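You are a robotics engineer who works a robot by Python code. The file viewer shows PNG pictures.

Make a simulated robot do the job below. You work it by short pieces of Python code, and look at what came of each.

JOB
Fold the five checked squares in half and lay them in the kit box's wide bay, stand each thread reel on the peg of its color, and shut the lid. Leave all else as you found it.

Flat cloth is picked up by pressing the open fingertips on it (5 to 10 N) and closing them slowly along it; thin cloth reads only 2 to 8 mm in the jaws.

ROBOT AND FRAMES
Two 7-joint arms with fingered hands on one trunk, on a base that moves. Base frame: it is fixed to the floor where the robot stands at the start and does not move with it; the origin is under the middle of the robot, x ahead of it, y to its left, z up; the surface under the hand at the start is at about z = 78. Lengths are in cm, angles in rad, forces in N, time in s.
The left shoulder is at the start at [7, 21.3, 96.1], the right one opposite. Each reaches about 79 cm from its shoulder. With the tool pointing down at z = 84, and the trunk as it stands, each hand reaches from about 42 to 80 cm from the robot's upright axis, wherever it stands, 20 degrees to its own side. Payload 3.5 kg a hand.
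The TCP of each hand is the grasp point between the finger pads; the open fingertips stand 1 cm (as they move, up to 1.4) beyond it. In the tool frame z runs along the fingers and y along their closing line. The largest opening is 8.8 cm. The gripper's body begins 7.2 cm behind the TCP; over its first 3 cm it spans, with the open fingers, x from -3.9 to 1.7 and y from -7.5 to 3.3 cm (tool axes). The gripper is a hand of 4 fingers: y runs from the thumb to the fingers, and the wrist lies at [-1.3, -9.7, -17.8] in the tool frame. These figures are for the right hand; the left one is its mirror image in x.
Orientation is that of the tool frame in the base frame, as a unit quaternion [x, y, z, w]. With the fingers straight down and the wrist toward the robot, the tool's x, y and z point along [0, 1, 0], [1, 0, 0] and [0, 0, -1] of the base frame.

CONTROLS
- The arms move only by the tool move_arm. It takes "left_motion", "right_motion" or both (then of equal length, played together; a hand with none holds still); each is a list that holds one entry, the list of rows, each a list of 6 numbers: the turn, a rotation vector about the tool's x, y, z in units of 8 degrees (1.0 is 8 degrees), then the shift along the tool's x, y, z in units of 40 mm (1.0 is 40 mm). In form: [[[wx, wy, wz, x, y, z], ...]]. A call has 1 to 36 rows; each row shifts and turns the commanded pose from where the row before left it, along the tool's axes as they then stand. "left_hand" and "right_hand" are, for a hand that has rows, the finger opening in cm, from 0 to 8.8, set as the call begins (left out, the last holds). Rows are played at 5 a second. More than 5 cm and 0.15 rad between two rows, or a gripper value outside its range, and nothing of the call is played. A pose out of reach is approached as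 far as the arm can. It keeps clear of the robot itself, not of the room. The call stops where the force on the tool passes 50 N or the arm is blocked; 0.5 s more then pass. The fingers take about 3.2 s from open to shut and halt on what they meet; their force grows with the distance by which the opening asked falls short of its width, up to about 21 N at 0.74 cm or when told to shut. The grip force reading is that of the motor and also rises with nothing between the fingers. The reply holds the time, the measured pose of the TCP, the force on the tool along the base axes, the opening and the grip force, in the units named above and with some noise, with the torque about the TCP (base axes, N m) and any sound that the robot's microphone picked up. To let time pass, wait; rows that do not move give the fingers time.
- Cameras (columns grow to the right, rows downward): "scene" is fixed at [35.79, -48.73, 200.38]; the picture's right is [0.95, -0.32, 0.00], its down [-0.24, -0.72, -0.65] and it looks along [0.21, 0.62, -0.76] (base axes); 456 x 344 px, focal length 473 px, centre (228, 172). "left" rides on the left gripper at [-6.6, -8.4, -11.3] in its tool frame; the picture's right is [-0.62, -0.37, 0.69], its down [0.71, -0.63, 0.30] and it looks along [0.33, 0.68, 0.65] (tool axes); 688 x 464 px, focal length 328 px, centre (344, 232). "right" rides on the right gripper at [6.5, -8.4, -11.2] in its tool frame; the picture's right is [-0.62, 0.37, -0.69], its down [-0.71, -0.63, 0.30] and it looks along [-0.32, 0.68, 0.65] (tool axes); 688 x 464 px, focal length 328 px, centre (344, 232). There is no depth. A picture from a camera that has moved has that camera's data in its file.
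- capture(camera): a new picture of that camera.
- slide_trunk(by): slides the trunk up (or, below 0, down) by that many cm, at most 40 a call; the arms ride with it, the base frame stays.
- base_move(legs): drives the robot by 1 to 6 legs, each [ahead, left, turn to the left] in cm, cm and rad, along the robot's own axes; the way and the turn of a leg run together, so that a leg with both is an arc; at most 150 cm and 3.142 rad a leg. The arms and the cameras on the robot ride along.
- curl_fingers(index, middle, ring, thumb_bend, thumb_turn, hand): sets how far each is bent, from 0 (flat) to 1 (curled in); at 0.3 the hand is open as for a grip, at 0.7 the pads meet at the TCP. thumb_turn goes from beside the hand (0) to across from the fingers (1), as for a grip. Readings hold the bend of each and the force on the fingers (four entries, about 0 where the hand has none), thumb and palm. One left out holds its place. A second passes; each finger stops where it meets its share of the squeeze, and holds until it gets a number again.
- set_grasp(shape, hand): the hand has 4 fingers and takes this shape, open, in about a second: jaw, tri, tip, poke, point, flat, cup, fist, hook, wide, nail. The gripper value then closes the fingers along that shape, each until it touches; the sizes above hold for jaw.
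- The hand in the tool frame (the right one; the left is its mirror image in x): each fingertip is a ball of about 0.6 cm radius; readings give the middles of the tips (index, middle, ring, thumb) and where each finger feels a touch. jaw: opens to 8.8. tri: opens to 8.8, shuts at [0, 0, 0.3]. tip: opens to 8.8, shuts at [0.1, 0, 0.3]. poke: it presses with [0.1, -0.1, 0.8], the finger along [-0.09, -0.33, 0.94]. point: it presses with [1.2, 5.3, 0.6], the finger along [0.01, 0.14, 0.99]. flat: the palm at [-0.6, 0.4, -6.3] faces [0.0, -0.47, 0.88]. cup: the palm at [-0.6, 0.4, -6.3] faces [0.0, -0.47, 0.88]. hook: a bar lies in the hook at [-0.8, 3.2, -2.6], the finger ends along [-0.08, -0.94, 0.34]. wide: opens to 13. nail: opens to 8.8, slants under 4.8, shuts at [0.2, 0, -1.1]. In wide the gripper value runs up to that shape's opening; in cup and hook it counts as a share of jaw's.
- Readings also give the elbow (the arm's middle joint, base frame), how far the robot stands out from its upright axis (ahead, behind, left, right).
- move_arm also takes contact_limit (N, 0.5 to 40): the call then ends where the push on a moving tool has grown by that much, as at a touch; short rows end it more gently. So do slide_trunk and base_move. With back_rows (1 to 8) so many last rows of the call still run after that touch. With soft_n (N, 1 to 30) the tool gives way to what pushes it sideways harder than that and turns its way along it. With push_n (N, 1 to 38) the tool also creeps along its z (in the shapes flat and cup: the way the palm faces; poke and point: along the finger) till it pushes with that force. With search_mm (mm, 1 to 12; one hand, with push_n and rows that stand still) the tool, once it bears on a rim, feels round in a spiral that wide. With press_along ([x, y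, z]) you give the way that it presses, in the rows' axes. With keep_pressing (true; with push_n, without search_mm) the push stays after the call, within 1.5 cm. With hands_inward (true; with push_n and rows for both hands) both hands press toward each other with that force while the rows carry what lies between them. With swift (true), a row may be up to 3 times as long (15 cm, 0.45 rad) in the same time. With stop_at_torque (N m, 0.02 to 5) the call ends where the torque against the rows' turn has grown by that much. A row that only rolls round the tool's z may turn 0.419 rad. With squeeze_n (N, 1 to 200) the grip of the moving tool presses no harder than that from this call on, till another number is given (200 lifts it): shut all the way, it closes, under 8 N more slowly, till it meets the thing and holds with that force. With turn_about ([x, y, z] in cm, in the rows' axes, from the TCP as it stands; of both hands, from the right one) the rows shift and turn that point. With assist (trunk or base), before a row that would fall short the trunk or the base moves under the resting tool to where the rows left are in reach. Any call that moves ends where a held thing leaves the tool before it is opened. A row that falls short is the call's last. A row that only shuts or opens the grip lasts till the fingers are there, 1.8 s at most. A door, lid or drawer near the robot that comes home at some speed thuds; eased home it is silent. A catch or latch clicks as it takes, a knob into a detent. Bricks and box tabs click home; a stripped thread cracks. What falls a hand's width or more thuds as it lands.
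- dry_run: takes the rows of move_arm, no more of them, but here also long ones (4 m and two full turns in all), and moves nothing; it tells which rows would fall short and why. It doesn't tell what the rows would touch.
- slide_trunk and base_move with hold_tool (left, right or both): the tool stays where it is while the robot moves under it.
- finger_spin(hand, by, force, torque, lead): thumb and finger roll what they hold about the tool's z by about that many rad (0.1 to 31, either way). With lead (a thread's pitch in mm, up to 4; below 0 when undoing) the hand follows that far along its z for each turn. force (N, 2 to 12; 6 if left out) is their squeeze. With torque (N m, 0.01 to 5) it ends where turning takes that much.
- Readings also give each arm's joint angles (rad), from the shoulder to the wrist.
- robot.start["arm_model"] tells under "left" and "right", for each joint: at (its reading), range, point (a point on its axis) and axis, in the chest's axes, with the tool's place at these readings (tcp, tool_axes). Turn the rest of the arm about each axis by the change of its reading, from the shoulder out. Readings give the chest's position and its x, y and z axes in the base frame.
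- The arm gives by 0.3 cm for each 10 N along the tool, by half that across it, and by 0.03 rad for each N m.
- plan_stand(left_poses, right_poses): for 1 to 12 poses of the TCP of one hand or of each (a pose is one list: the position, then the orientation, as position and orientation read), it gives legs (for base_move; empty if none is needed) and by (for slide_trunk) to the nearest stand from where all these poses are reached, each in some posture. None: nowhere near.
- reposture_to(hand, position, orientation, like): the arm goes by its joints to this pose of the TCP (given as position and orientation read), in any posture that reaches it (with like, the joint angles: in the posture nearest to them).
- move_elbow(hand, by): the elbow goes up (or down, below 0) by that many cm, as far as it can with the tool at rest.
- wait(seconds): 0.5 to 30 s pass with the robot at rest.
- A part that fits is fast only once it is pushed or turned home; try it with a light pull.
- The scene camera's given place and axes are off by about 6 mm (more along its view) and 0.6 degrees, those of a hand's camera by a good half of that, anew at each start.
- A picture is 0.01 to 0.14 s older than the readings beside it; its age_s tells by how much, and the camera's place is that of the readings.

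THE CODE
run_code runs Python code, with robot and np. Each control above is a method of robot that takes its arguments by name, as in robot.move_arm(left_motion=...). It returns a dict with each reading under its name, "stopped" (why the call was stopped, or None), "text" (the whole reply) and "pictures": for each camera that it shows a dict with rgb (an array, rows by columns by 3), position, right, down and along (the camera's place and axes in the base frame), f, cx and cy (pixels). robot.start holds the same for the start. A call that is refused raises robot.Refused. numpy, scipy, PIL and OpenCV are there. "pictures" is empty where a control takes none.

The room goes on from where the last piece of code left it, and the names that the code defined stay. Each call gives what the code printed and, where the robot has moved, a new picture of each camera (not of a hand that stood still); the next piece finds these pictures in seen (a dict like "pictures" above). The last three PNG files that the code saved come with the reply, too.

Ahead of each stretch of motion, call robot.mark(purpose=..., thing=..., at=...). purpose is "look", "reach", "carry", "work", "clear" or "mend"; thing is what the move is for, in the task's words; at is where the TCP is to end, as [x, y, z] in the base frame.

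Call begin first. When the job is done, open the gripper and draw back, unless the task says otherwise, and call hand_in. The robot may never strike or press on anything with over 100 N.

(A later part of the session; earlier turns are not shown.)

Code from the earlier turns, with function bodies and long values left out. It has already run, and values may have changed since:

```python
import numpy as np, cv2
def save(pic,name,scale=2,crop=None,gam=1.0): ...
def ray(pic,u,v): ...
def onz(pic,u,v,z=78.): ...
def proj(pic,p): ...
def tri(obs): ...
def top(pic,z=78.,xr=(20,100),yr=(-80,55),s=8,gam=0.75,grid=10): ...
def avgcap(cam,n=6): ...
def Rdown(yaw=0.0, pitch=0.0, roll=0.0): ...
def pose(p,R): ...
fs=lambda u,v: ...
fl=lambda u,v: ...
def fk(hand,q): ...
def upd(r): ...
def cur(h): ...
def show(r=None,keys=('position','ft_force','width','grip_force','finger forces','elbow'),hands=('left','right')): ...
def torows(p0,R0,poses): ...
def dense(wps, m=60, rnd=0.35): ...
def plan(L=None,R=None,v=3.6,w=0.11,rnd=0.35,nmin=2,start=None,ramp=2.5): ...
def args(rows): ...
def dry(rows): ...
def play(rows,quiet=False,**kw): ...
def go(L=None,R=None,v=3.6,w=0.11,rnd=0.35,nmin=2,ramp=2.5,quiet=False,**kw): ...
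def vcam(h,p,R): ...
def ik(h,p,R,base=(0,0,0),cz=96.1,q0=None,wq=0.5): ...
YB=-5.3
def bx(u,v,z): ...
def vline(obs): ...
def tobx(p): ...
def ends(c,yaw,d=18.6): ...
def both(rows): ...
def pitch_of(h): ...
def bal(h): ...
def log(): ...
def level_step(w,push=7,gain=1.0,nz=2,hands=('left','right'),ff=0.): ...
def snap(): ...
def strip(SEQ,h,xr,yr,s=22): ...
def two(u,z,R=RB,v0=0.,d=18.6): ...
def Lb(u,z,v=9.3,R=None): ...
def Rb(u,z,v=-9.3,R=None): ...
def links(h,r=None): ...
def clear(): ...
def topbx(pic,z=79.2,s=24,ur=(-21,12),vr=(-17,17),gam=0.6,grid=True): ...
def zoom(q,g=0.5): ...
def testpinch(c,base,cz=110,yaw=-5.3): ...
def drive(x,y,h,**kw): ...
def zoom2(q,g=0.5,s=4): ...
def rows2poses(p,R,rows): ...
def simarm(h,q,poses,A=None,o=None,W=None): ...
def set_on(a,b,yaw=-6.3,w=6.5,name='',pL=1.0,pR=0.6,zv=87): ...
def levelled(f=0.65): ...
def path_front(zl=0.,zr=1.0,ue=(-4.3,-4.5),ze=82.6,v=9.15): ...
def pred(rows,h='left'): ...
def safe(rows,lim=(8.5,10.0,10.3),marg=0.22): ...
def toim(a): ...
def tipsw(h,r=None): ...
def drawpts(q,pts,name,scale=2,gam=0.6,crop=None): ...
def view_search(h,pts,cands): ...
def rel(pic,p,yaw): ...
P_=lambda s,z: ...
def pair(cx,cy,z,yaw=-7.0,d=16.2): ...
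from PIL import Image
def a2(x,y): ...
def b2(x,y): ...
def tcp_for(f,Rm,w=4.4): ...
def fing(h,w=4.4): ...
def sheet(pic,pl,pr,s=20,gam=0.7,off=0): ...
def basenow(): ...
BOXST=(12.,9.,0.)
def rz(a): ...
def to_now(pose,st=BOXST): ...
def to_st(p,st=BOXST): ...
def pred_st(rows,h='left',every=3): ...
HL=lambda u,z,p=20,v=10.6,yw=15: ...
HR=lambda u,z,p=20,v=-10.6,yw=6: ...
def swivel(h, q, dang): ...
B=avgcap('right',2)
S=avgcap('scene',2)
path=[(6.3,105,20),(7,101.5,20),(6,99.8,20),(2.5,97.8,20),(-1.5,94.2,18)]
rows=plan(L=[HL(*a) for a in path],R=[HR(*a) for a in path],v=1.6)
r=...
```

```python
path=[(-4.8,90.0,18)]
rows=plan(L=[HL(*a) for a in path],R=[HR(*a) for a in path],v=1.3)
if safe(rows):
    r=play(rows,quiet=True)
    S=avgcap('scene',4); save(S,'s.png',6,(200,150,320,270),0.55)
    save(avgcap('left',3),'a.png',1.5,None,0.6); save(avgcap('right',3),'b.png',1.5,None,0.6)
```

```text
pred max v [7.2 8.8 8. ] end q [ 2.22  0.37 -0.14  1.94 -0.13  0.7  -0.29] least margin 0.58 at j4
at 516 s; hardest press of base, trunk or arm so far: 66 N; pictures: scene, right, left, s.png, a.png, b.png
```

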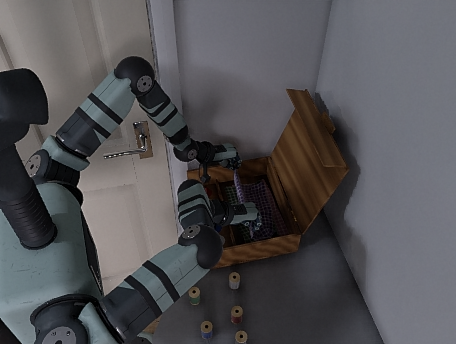

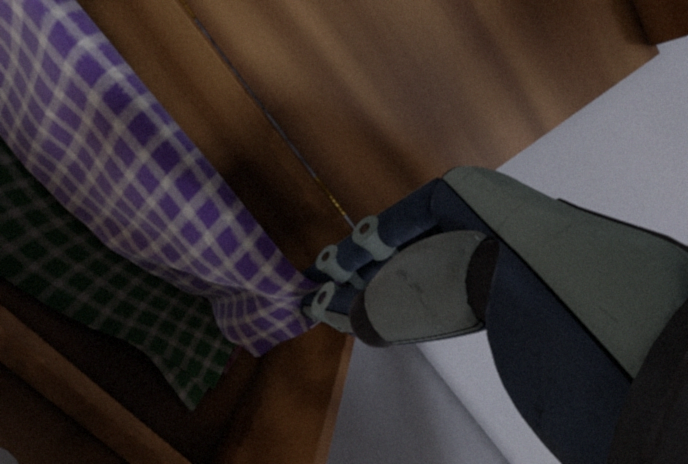

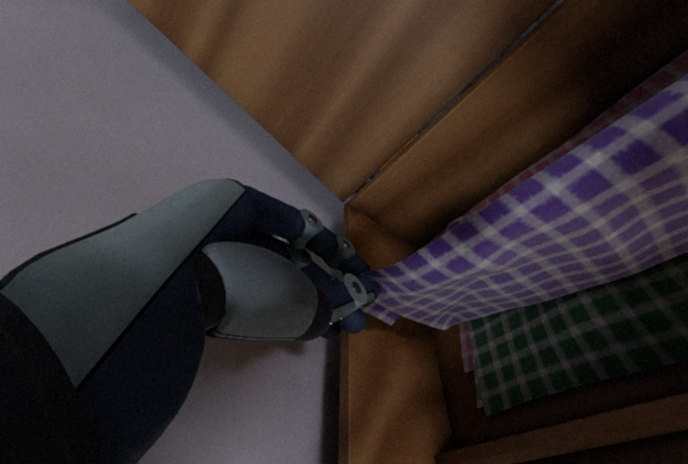

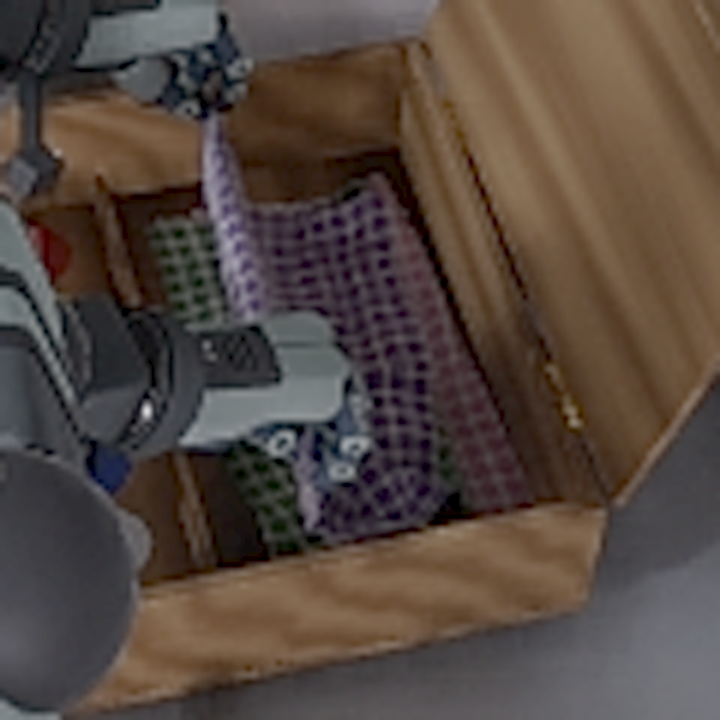

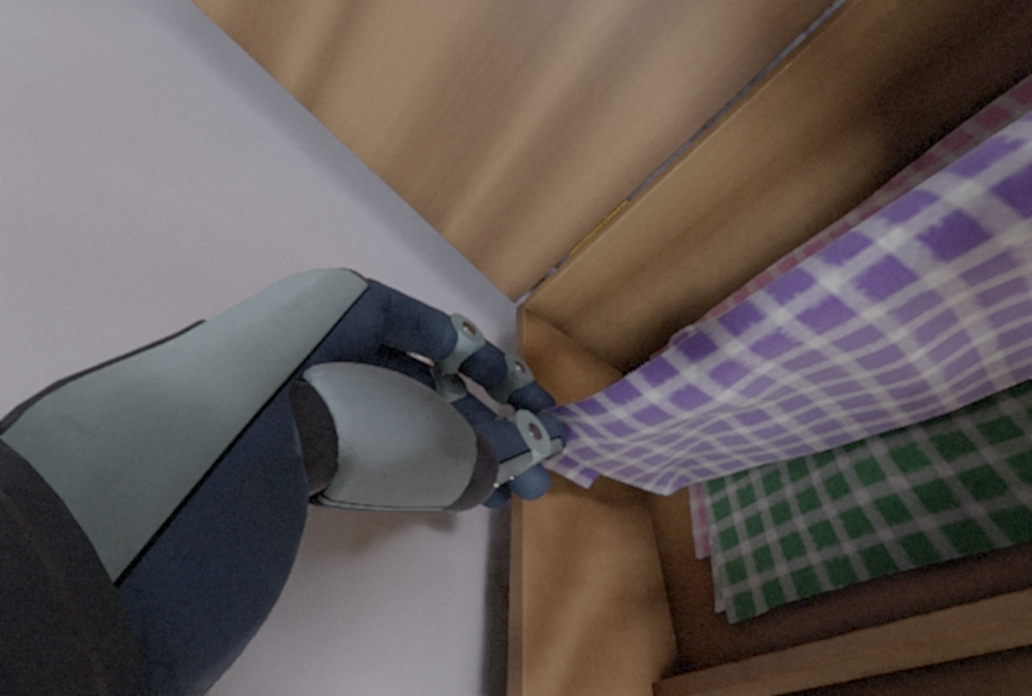

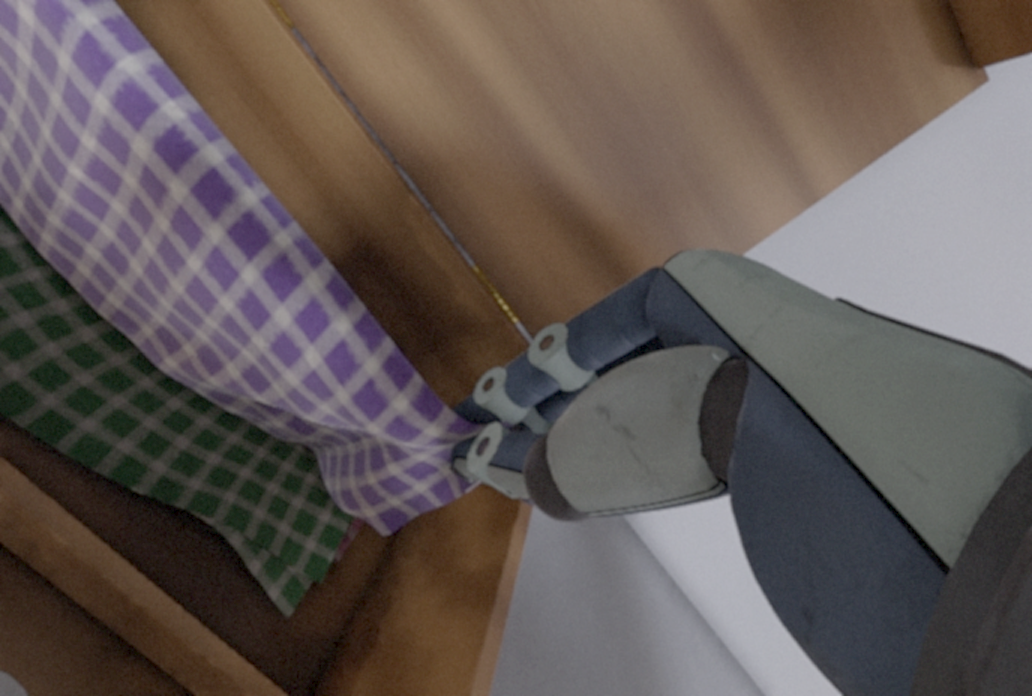

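```python
Image.fromarray(topbx(S,81.3,20,(-12,10),(-17,17))).save('t0.png')
path=[(0.5,89.0,22),(4.0,87.0,25)]
rows=plan(L=[HL(*a) for a in path],R=[HR(*a) for a in path],v=1.2)
if safe(rows):
    robot.mark(purpose='work',thing='purple checked square',at=[float(x) for x in bx(4,10.6,87)])
    r=play(rows,quiet=True)
    S=avgcap('scene',4); save(S,'s.png',6,(200,150,320,270),0.55)
    a_=avgcap('left',3); b_=avgcap('right',3)
    im=np.hstack([np.asarray(a_['rgb'])[:,200:],np.asarray(b_['rgb'])[:,:488]]).astype('uint8')
    Image.fromarray((255*(im/255.)**0.6).astype('uint8')).resize((1464,696),Image.BICUBIC).save('a.png')
```

```text
pred max v [7.1 8.7 8.1] end q [ 1.95  0.32 -0.    1.55 -0.06  0.68 -0.2 ] least margin 0.59 at j4
at 519 s; hardest press of base, trunk or arm so far: 66 N; pictures: scene, right, left, t0.png, s.png, a.png
```

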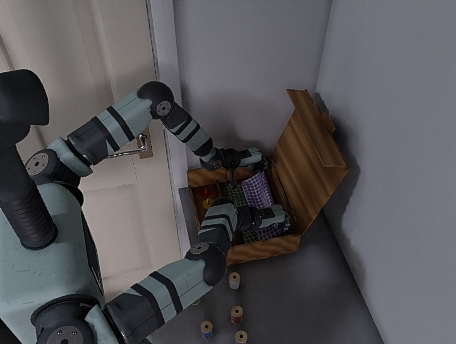

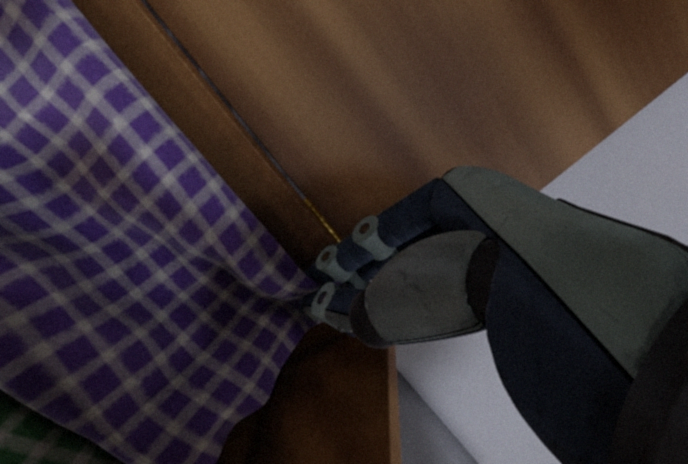

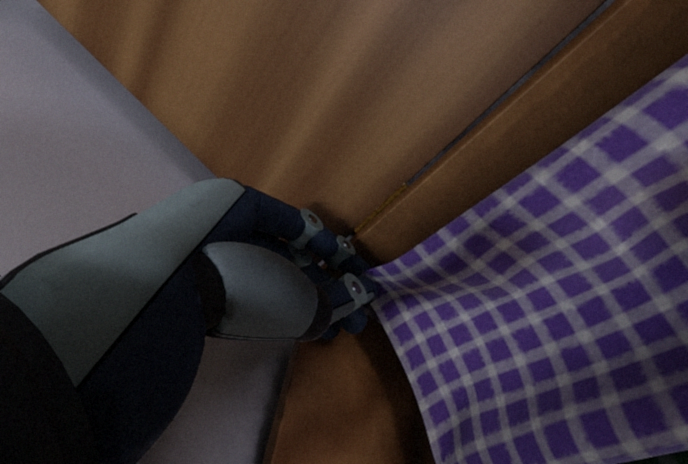

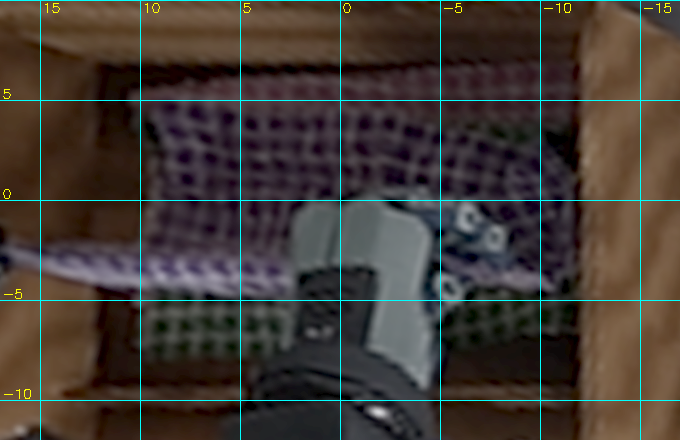

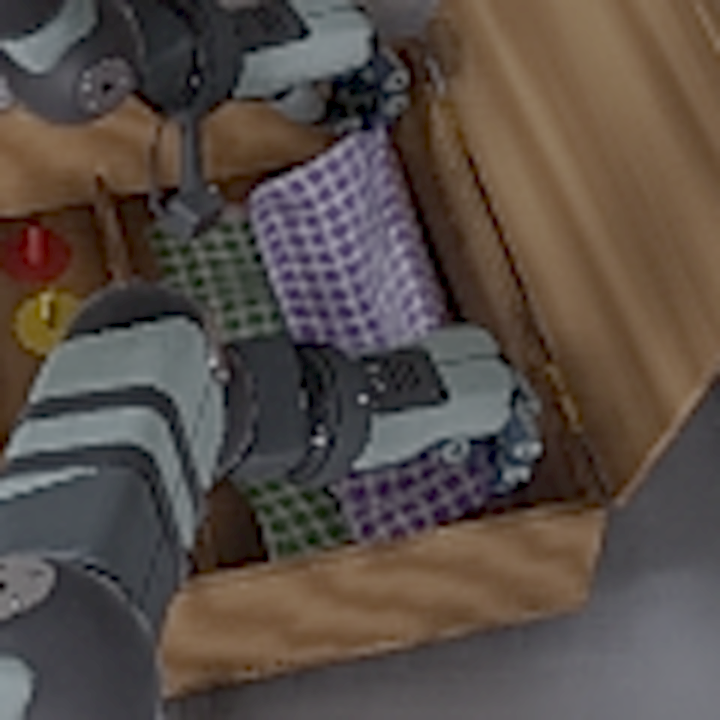

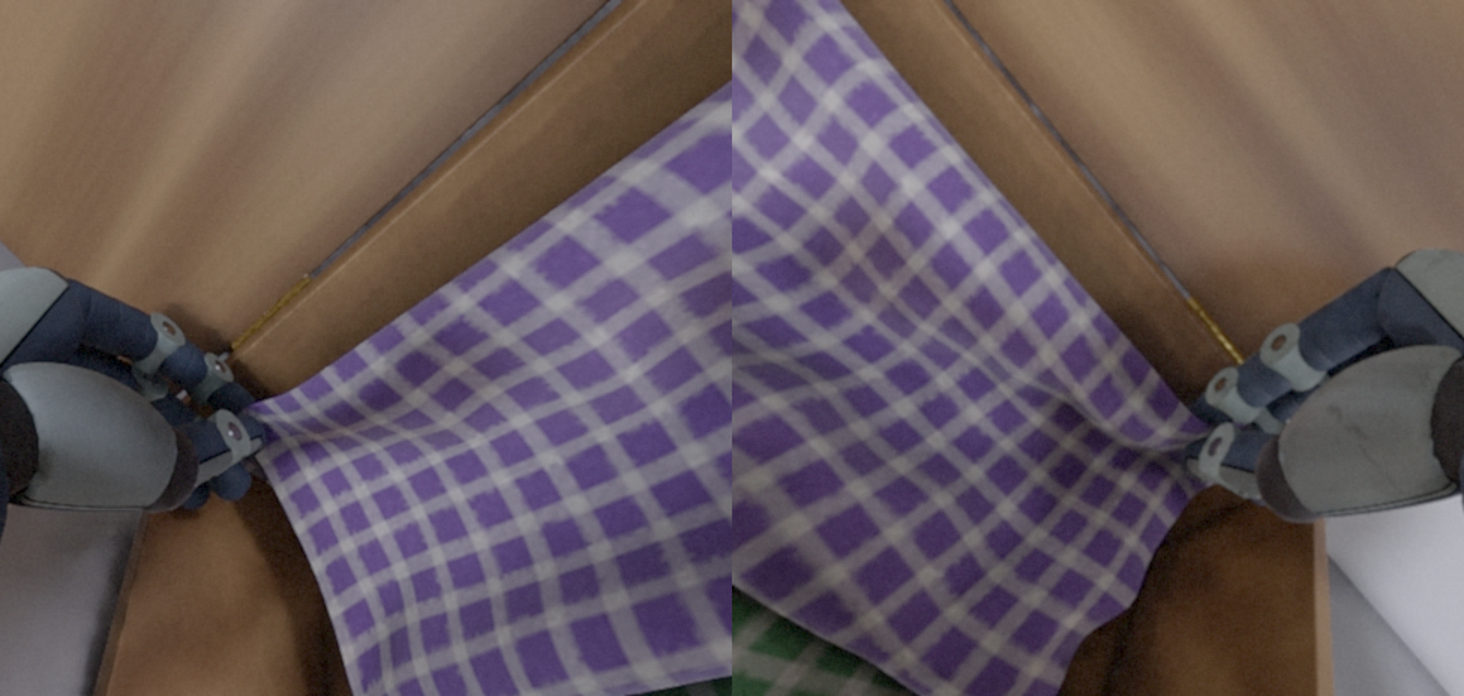

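```python
path=[(4.3,85.6,24),(2.6,84.4,20),(-0.2,83.2,14)]
rows=plan(L=[HL(*a) for a in path],R=[HR(*a) for a in path],v=0.7)
def look3(tag=''):
    global S,a_,b_
    S=avgcap('scene',4); save(S,'s.png',6,(200,150,320,270),0.55)
    a_=avgcap('left',3); b_=avgcap('right',3)
    im=np.hstack([np.asarray(a_['rgb'])[:,200:],np.asarray(b_['rgb'])[:,:488]]).astype('uint8')
    Image.fromarray((255*(im/255.)**0.55).astype('uint8')).resize((1464,696),Image.BICUBIC).save('a.png')
if safe(rows):
    robot.mark(purpose='work',thing='purple checked square',at=[float(x) for x in bx(-0.2,10.6,83.2)])
    r=play(rows,quiet=True); log(); look3()
```

```text
pred max v [6.3 8.3 8.3] end q [ 1.96  0.34 -0.02  1.6  -0.06  0.54 -0.2 ] least margin 0.72 at j2
t521.7 | l w0.00 z83.24 p14.1 F[0.5, -0.9, 0.2] y0.0 f(0.21,0.36,0.00) th(0.10,0.15) | r w0.00 z83.22 p14.1 F[-0.2, 1.0, 1.2] y0.0 f(0.12,0.31,0.43) th(-0.70,0.29)
at 522 s; hardest press of base, trunk or arm so far: 66 N; pictures: scene, right, left, s.png, a.png
```

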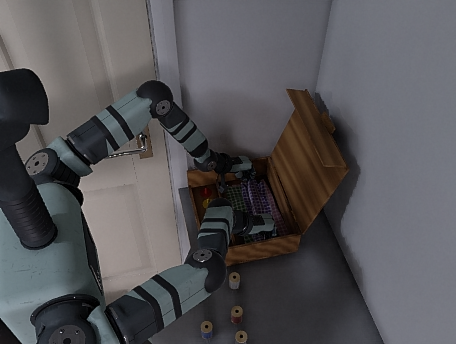

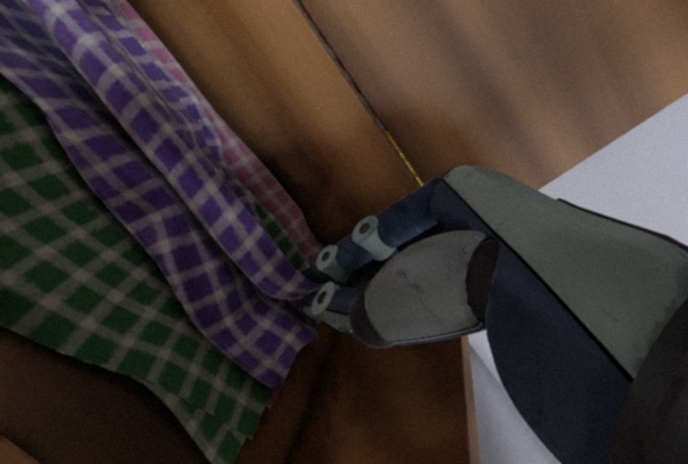

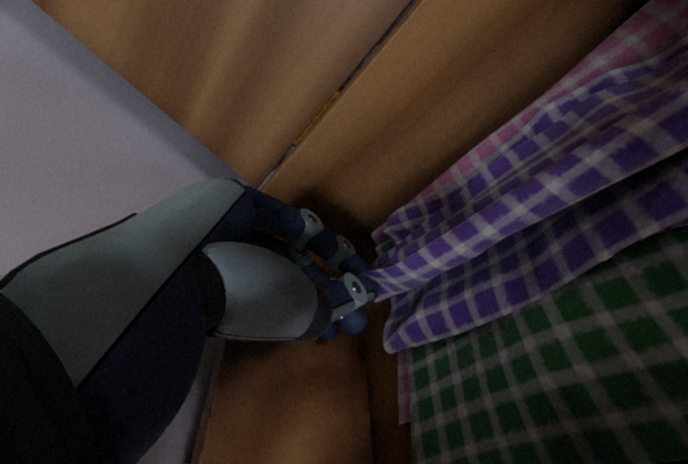

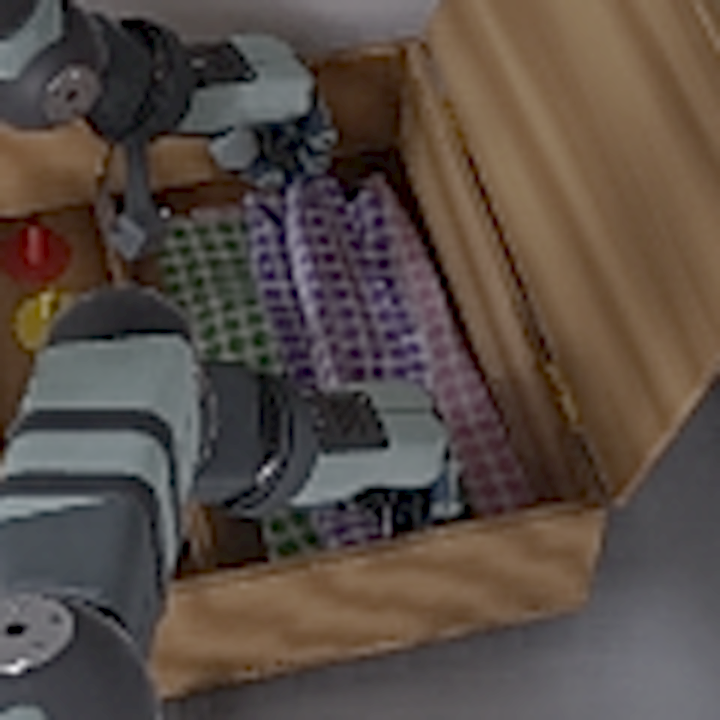

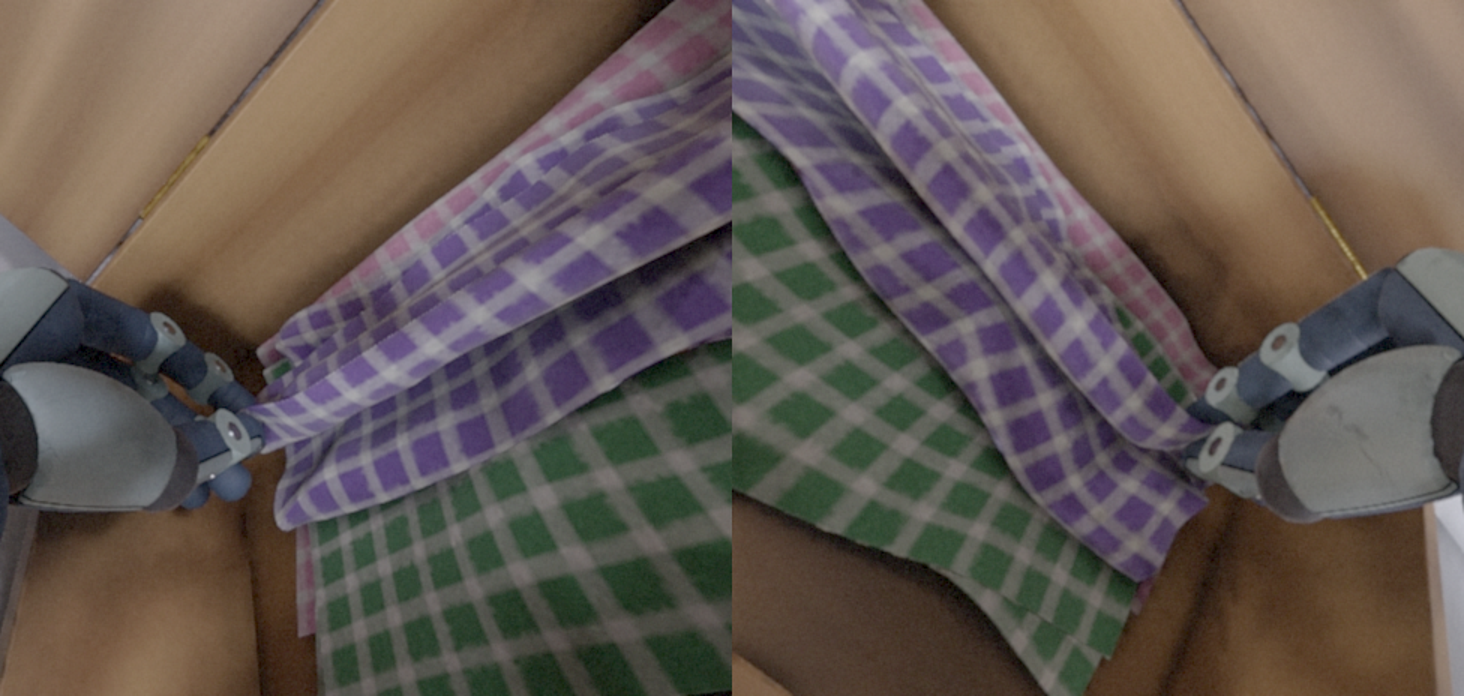

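```python
def Tt(s,t,z,c=(66,-24),yaw=-5.3):
    a=np.radians(yaw); return np.array([c[0]+s*np.cos(a)-t*np.sin(a),c[1]+s*np.sin(a)+t*np.cos(a),z])
out=[(0,89,16),(0.5,100,20),(1.5,108.5,20)]
lay=[(-13,99,12,12,5),(-11,96,12,10,3),(7,83,12,5,0),(8.5,82.3,12,5,0),(6,79.9,0,5,0),(11,79.9,-10,5,0)]
for st in [(6,-42,-0.03),(8,-38,-0.05)]:
    L=[HL(*a) for a in out]+[to_now((Tt(s,10.6,z),Rdown(YB+yl,p)),st) for s,z,p,yl,yr in lay]
    R=[HR(*a) for a in out]+[to_now((Tt(s,-10.6,z),Rdown(YB+yr,p)),st) for s,z,p,yl,yr in lay]
    rows=plan(L=L,R=R,v=4.5)
    print(st,len(rows['left']),robot.dry_run(**args(rows))['text'][:700])
    pred(rows); pred(rows,'right')
```

```text
(6, -42, -0.03) 21 left hand would fall short: row 20, 21 (row 20: the arm is stretched; short by 0.6 cm and 0.017 rad; the last pose is in reach with the trunk moved by -10.0 cm; with assist the robot looks for a place from which the rows are in reach)
right hand would fall short: row 18, 19, 20, 21 (row 18: the arm is stretched; short by 0.5 cm and 0.035 rad; no clear posture reaches the last pose from here; it does with the base 10.0 cm ahead and 0.0 to the left and the trunk moved by -15.0; with assist the robot looks for a place from which the rows are in reach)
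left fingertips at the last pose, as now bent (base frame): [[84.4, 37.3, 79.3], [82.5, 38.6, 80.0], [83.1, 40.1, 79.7], [83.4, 37.6, 79.7]]
righ
pred max v [7.3 8.3 8.3] end q [ 1.41  0.16  1.62  0.31  1.99 -0.8  -2.28] least margin -0.53 at j5
pred max v [-32.7 -14.8 -13.3] end q [ 1.15 -0.4   2.66  0.2  -0.02  0.9  -2.47] least margin -0.09 at j3
(8, -38, -0.05) 21 right hand would fall short: row 20, 21 (row 20: the arm is stretched; short by 1.9 cm and 0.07 rad; no clear posture reaches the last pose from here; it does with the base 10.0 cm ahead and 0.0 to the left; with assist the robot looks for a place from which the rows are in reach)
left fingertips at the last pose, as now bent (base frame): [[82.0, 34.7, 79.3], [80.0, 35.9, 80.0], [80.6, 37.4, 79.7], [80.9, 35.0, 79.7]]
right fingertips at the last pose, as now bent (base frame): [[79.6, 14.5, 79.6], [79.8, 13.2, 79.5], [79.4, 11.6, 79.9], [78.9, 13.8, 79.7]]
pred max v [6.2 8.3 8.3] end q [ 1.54  0.13  0.1   0.57  0.05 -0.5  -0.16] least margin 0.11 at j4
pred max v [-34.3 -15.  -13.3] end q [ 1.14 -0.36  2.62  0.22  0.07  0.93 -2.42] least margin -0.06 at j3
at 522 s; hardest press of base, trunk or arm so far: 66 N; pictures: scene
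```

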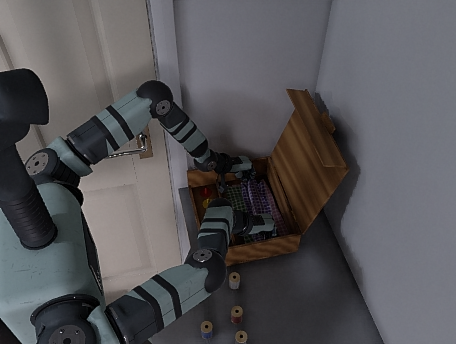

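```python
TC=(63,-24); TST=(10,-33,-0.04)
L=[HL(*a) for a in out]+[to_now((Tt(s,10.6,z,TC),Rdown(YB+yl,p)),TST) for s,z,p,yl,yr in lay]
R=[HR(*a) for a in out]+[to_now((Tt(s,-10.6,z,TC),Rdown(YB+yr,p)),TST) for s,z,p,yl,yr in lay]
rows=plan(L=L,R=R,v=4.5); print(robot.dry_run(**args(rows))['text'][:300]); pred(rows); pred(rows,'right')
rows=plan(L=[HL(*a) for a in out],R=[HR(*a) for a in out],v=2.0)
if safe(rows):
    robot.mark(purpose='mend',thing='purple checked square',at=[float(x) for x in bx(1.5,10.6,108.5)])
    r=play(rows,quiet=True); log()
```

```text
left hand would fall short: row 12 (row 12: joint 4 at its end (1 is at the shoulder); short by 3.2 cm and 0.017 rad; another posture of the arm reaches the last pose; with assist the robot looks for a place from which the rows are in reach)
left fingertips at the last pose, as now bent (base frame)
pred max v [6.2 8.3 8.3] end q [ 4.51 -2.73 -4.62  0.89 -0.89  0.24  1.17] least margin -2.69 at j1
pred max v [-35.1 -15.  -13.3] end q [ 1.57 -0.25  0.61  0.7   0.69 -0.22 -0.23] least margin 0.10 at j5
pred max v [6.3 8.3 8.3] end q [ 2.62  0.27 -0.09  1.79  0.07  0.2  -0.17] least margin 0.35 at j1
t525.1 | l w0.00 z108.50 p19.7 F[0.5, -0.8, 0.3] y0.0 f(0.21,0.36,0.00) th(0.10,0.15) | r w0.00 z108.47 p19.8 F[-0.6, 0.8, 1.4] y-5.2 f(0.07,0.31,0.36) th(-0.70,0.29)
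at 525 s; hardest press of base, trunk or arm so far: 66 N; pictures: scene, right, left
```

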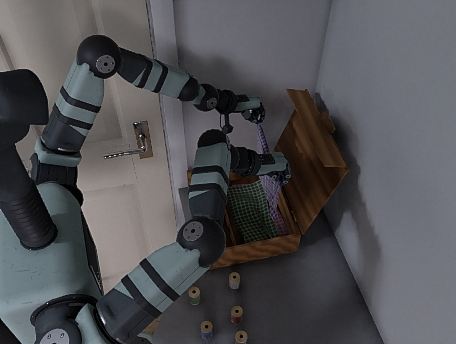

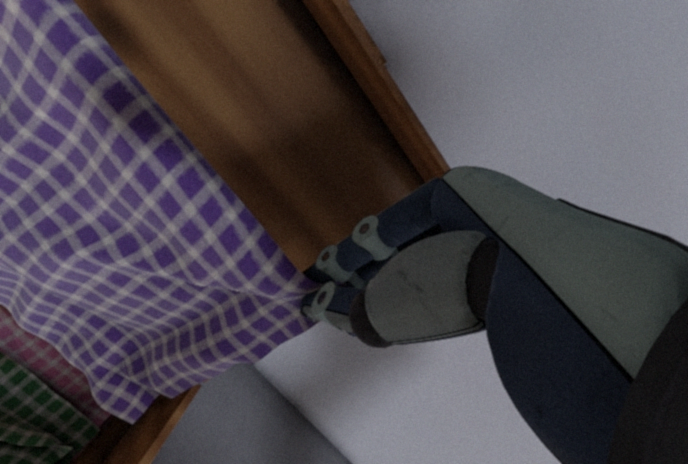

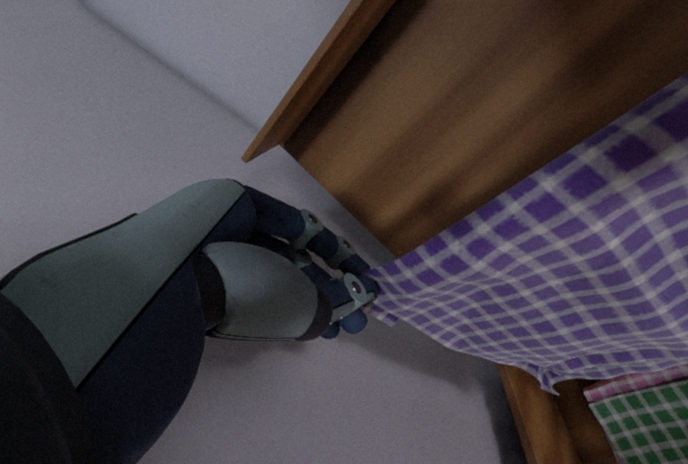

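```python
lay=[(-12,99,0,8,3),(-10,96,2,8,2),(7,83,12,5,0),(8.5,82.3,12,5,0),(6,79.9,0,5,0),(11,79.9,-10,5,0)]
for TC,TST in [((64,-24),(8,-33,-0.04)),((64,-24),(9,-33,-0.04)),((64,-24),(8,-30,-0.06))]:
    L=[to_now((Tt(s,10.6,z,TC),Rdown(YB+yl,p)),TST) for s,z,p,yl,yr in lay]
    R=[to_now((Tt(s,-10.6,z,TC),Rdown(YB+yr,p)),TST) for s,z,p,yl,yr in lay]
    rows=plan(L=L,R=R,v=3.5); print(TC,TST,robot.dry_run(**args(rows))['text'][:300].split('left fingertips')[0]); pred(rows); pred(rows,'right')
```

```text
(64, -24) (8, -33, -0.04) every row is in reach

pred max v [4.1 6.6 7.7] end q [ 1.65  0.03  0.1   0.81  0.09 -0.36 -0.08] least margin 0.15 at j4
pred max v [-34.9 -15.3 -13.6] end q [ 1.47 -0.36  0.22  0.43  0.48 -0.53 -0.01] least margin 0.04 at j2
(64, -24) (9, -33, -0.04) every row is in reach

pred max v [4.1 6.6 7.7] end q [ 1.69  0.04  0.1   0.91  0.1  -0.31 -0.07] least margin 0.11 at j4
pred max v [-33.2 -15.3 -13.6] end q [ 1.66 -0.29 -0.1   0.87  0.35 -0.65  0.4 ] least margin 0.05 at j4
(64, -24) (8, -30, -0.06) every row is in reach

pred max v [4.  6.5 7.6] end q [ 1.66 -0.01  0.08  0.84  0.11 -0.35 -0.02] least margin 0.14 at j4
pred max v [-32.1 -15.4 -13.6] end q [ 1.27 -0.13  1.94  0.32  0.82  0.62 -1.49] least margin -0.16 at j4
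at 527 s; hardest press of base, trunk or arm so far: 66 N; pictures: scene
```

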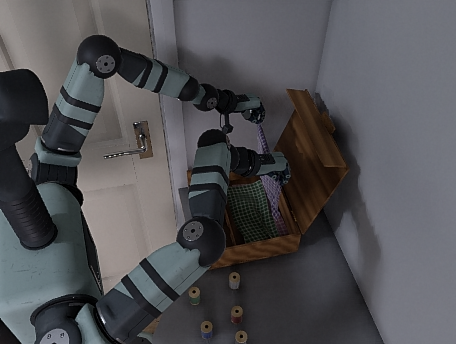

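```python
TC=(63.5,-24); TST=(9.5,-31,-0.05)
robot.mark(purpose='mend',thing='purple checked square',at=[float(x) for x in Tt(8,10.6,82.6,TC)])
r=drive(*TST)
def TL(s,z,p,y=5,t=10.6): return (Tt(s,t,z,TC),Rdown(YB+y,p))
def TR(s,z,p,y=0,t=-10.6): return (Tt(s,t,z,TC),Rdown(YB+y,p))
lay=[(-8,104,5,10,4),(-12,98.5,0,8,3),(-10,95.8,2,8,2),(6,83.8,14,5,0),(8,82.9,16,5,0)]
rows=plan(L=[TL(s,z,p,yl) for s,z,p,yl,yr in lay],R=[TR(s,z,p,yr) for s,z,p,yl,yr in lay],v=2.2)
d=robot.dry_run(**args(rows))['text']; print(len(rows['left']),d[:300])
if d.startswith('every'): r=play(rows)
```

```text
t 529.6 stopped: None | base [9.5, -31.91, -0.047] chest z 117.15 out [65.0, 26.0, 37.0, 28.0]
  left {'position': [73.68, -1.81, 108.54], 'ft_force': [0.5, -0.8, 0.3], 'width': 0.0, 'elbow': [34.81, -3.3, 140.31]}
  right {'position': [70.74, -22.76, 108.53], 'ft_force': [-0.7, 0.8, 1.6], 'width': 0.0, 'elbow': [42.59, -45.01, 126.09]}
  >> ['hardest press of base, trunk or arm so far: 66 N', 'stops so far: 2']
26 every row is in reach
left fingertips at the last pose, as now bent (base frame): [[73.7, -14.7, 82.9], [71.7, -13.4, 82.6], [72.4, -11.9, 82.7], [72.6, -14.4, 82.8]]
right fingertips at the last pose, as now bent (base frame): [[70.6, -34.7, 82.6], [70.6, -36.0, 82.5], [70.2, -37.5, 82.8], [69.9, -
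t 535.7 stopped: None | base [9.5, -31.91, -0.047] chest z 117.09 out [64.0, 26.0, 28.0, 27.0]
  left {'position': [72.51, -14.2, 82.89], 'ft_force': [0.4, -0.5, 0.3], 'width': 0.0, 'grip_force': 21.0, 'finger forces': [0.0, 0.0, 0.0, 0.0, 0.0, 0.0], 'elbow': [46.51, -10.61, 124.61]}
  right {'position': [70.51, -35.26, 82.88], 'ft_force': [-0.4, 0.5, 1.2], 'width': 0.0, 'grip_force': 21.0, 'finger forces': [0.0, 0.0, 0.1, 0.0, 0.0, 0.0], 'elbow': [44.8, -48.69, 119.49]}
  >> ["left joints allow a turn about the tool's z of: [1.571, -1.571]", "right joints allow a turn about the tool's z of: [0.873, -2.094]", 'hardest press of base, trunk or arm so far: 66 N', 'stops so far: 2']
at 536 s; hardest press of base, trunk or arm so far: 66 N; pictures: scene, right, left
```

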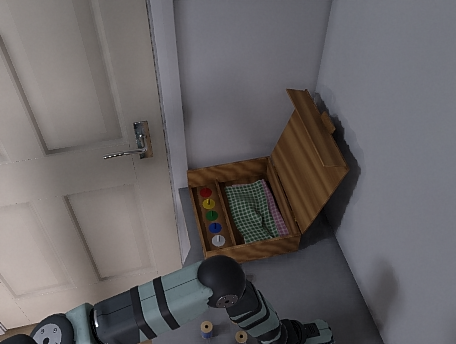

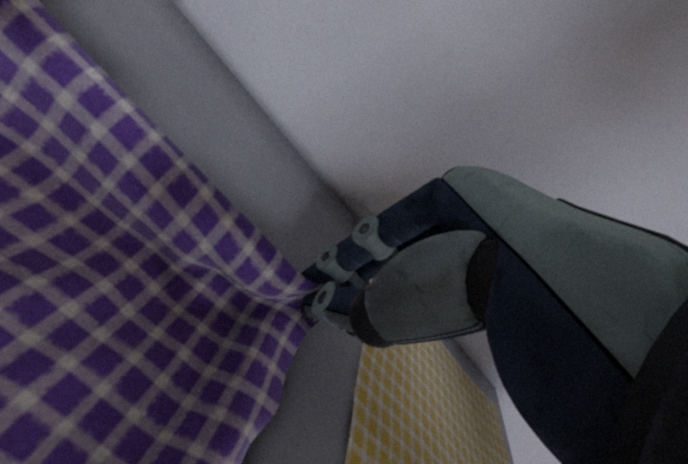

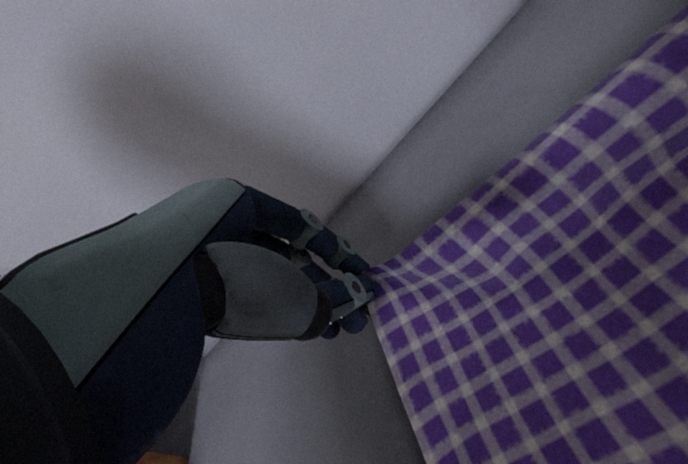

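```python
lay=[(8,82.0,16),(6.2,80.9,10),(3.8,80.1,3)]
rows=plan(L=[TL(*a) for a in lay],R=[TR(*a) for a in lay],v=0.8)
r=play(rows,quiet=True); log()
def look2(g=0.55,l=200,rr=488):
    global a_,b_
    a_=avgcap('left',3); b_=avgcap('right',3)
    im=np.hstack([np.asarray(a_['rgb'])[:,l:],np.asarray(b_['rgb'])[:,:rr]]).astype('uint8')
    Image.fromarray((255*(im/255.)**g).astype('uint8')).resize((int(im.shape[1]*1.5),696),Image.BICUBIC).save('a.png')
look2()
```

```text
t538.1 | l w0.00 z80.07 p2.9 F[0.7, -0.6, 0.3] y0.0 f(0.21,0.36,0.00) th(0.23,0.12) | r w0.00 z80.06 p3.2 F[-0.4, 0.2, 0.4] y0.0 f(0.12,0.31,0.34) th(-0.70,0.29)
at 538 s; hardest press of base, trunk or arm so far: 66 N; pictures: scene, right, left, a.png
```

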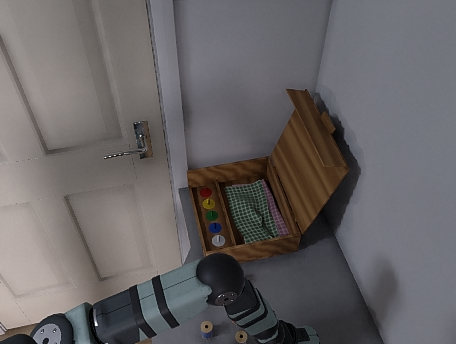

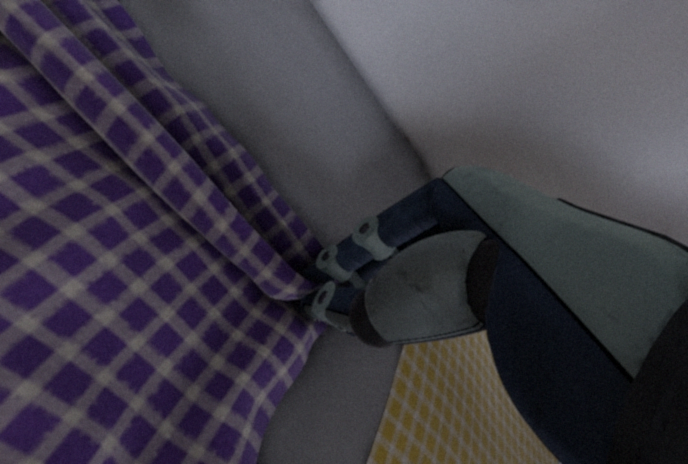

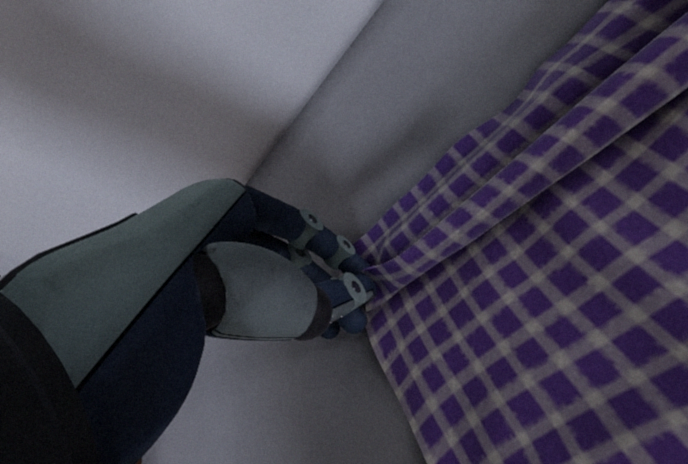

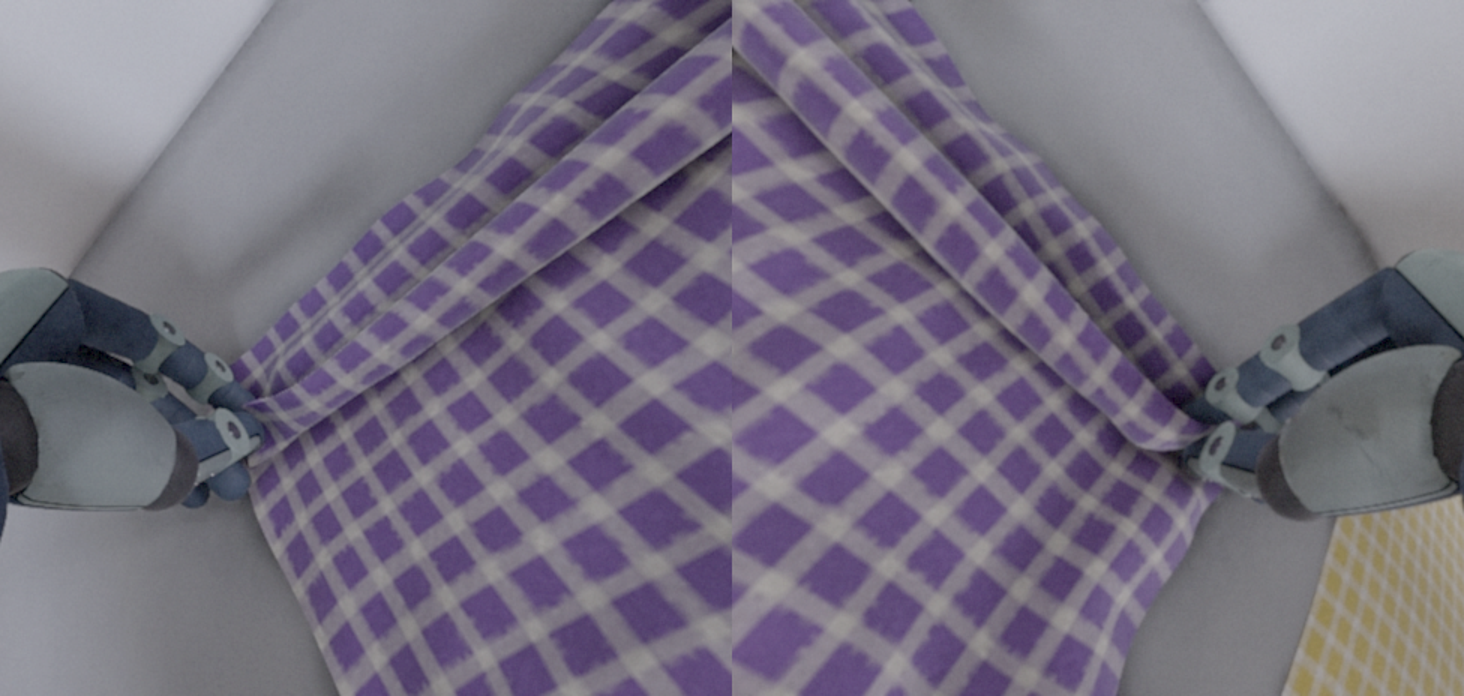

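```python
def toT(p,c=None,yaw=-5.3):
    c=c or TC; a=np.radians(yaw); d=np.array(p[:2])-c
    return np.round([d[0]*np.cos(a)+d[1]*np.sin(a),-d[0]*np.sin(a)+d[1]*np.cos(a)],2)
for nm,pic,pts in [('L',a_,[(355,243),(400,193),(465,152),(530,80),(600,8)]),('R',b_,[(322,248),(290,205),(240,148),(165,78),(120,5)])]:
    print(nm,[toT(onz(pic,u,v,78.5)) for u,v in pts])
print('left edge',[toT(onz(a_,u,v,78.4)) for u,v in [(368,335),(395,400),(425,462)]])
print('right edge',[toT(onz(b_,u,v,78.4)) for u,v in [(318,338),(275,410),(258,460)]])
print([toT(t) for t in tipsw('left')],[toT(t) for t in tipsw('right')])
```

```text
L [array([ 7.85, 10.57]), array([8.18, 6.75]), array([7.07, 3.06]), array([ 7.5 , -0.82]), array([ 7.68, -4.19])]
R [array([ 6.8 , -9.82]), array([ 7.19, -6.93]), array([ 7.27, -3.2 ]), array([6.72, 0.96]), array([7.68, 4.27])]
left edge [array([ 2.78, 12.02]), array([-0.39, 11.88]), array([-2.75, 11.6 ])]
right edge [array([  2.61, -12.11]), array([ -1.09, -11.69]), array([ -2.75, -11.96])]
[array([ 5.09, 10.28]), array([ 2.95, 11.38]), array([ 3.48, 12.88]), array([ 4.07, 10.41])] [array([ 3.78, -9.94]), array([  4.01, -11.32]), array([  3.63, -12.88]), array([  3.07, -10.75])]
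at 538 s; hardest press of base, trunk or arm so far: 66 N; pictures: none, as the robot has not moved
```

```python
robot.mark(purpose='mend',thing='purple checked square',at=[float(x) for x in Tt(10,10.2,79.8,TC)])
pl,Rl=cur('left'); pr,Rr=cur('right')
RLd,RRd=Rdown(YB+3,-10),Rdown(YB-1,-10)
rows=plan(L=[(pl+[0,0,0.9],Rl)],R=[(pr+[0,0,0.9],Rr)],v=0.2,nmin=7)
play(rows,left_hand=4.4,right_hand=4.4,quiet=True); log()
fL,fR=Tt(7.0,10.3,79.15,TC),Tt(6.0,-9.6,79.15,TC)
r=go(L=[(tcp_for(fL+[0,0,1.2],RLd),RLd),(tcp_for(fL,RLd),RLd)],R=[(tcp_for(fR+[0,0,1.2],RRd),RRd),(tcp_for(fR,RRd),RRd)],v=0.8,quiet=True); log()
look2()
```

```text
t540.5 | l w4.42 z81.00 p2.9 F[0.5, -0.2, 0.1] y0.0 f(2.75,0.30,0.33) th(-2.88,0.26) | r w4.38 z81.02 p3.2 F[-1.0, 0.2, 0.6] y0.0 f(2.82,0.35,0.32) th(-2.89,0.20) 
t542.1 | l w4.42 z79.93 p-10.1 F[0.3, -0.2, 0.1] y0.0 f(2.75,0.30,0.33) th(-2.88,0.26) | r w4.38 z79.91 p-10.3 F[-0.8, -0.2, -0.3] y0.0 f(2.82,0.35,0.32) th(-2.89,0.20)
at 542 s; hardest press of base, trunk or arm so far: 66 N; pictures: scene, right, left, a.png
```

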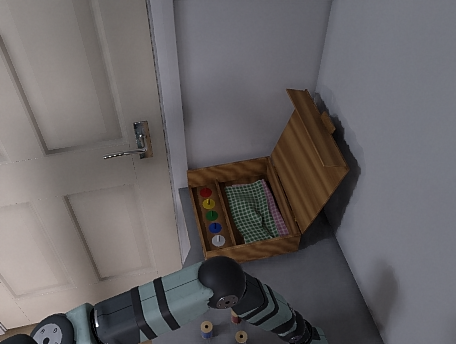

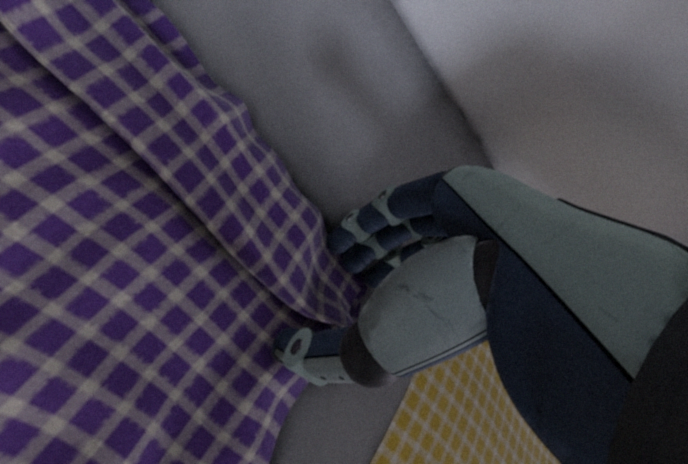

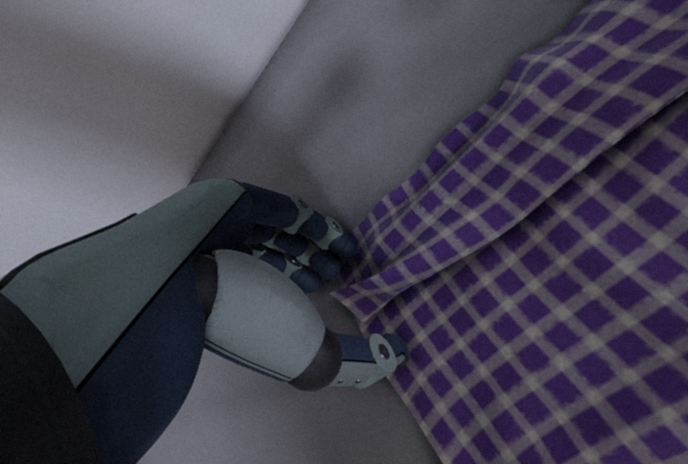

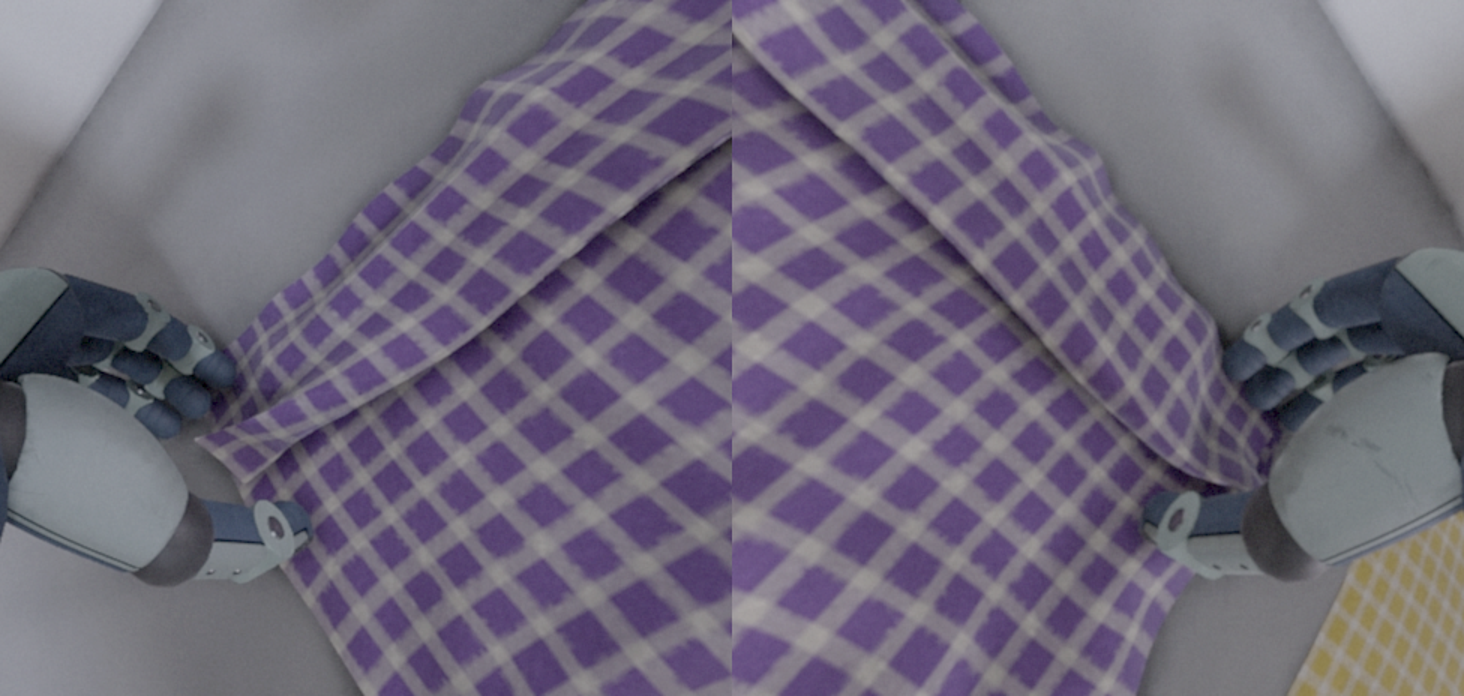

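```python
def dn(h,pic,nm,z=78.4,sc=3):
    T=np.array(tipsw(h)); pts=[(t,(255,0,0)) for t in T]+[(np.array([t[0],t[1],z]),(0,255,0)) for t in T]
    drawpts(pic,pts,nm,sc,0.5,(220,140,480,380))
dn('left',a_,'a.png'); dn('right',b_,'b.png')
```

```text
at 542 s; hardest press of base, trunk or arm so far: 66 N; pictures: a.png, b.png
```

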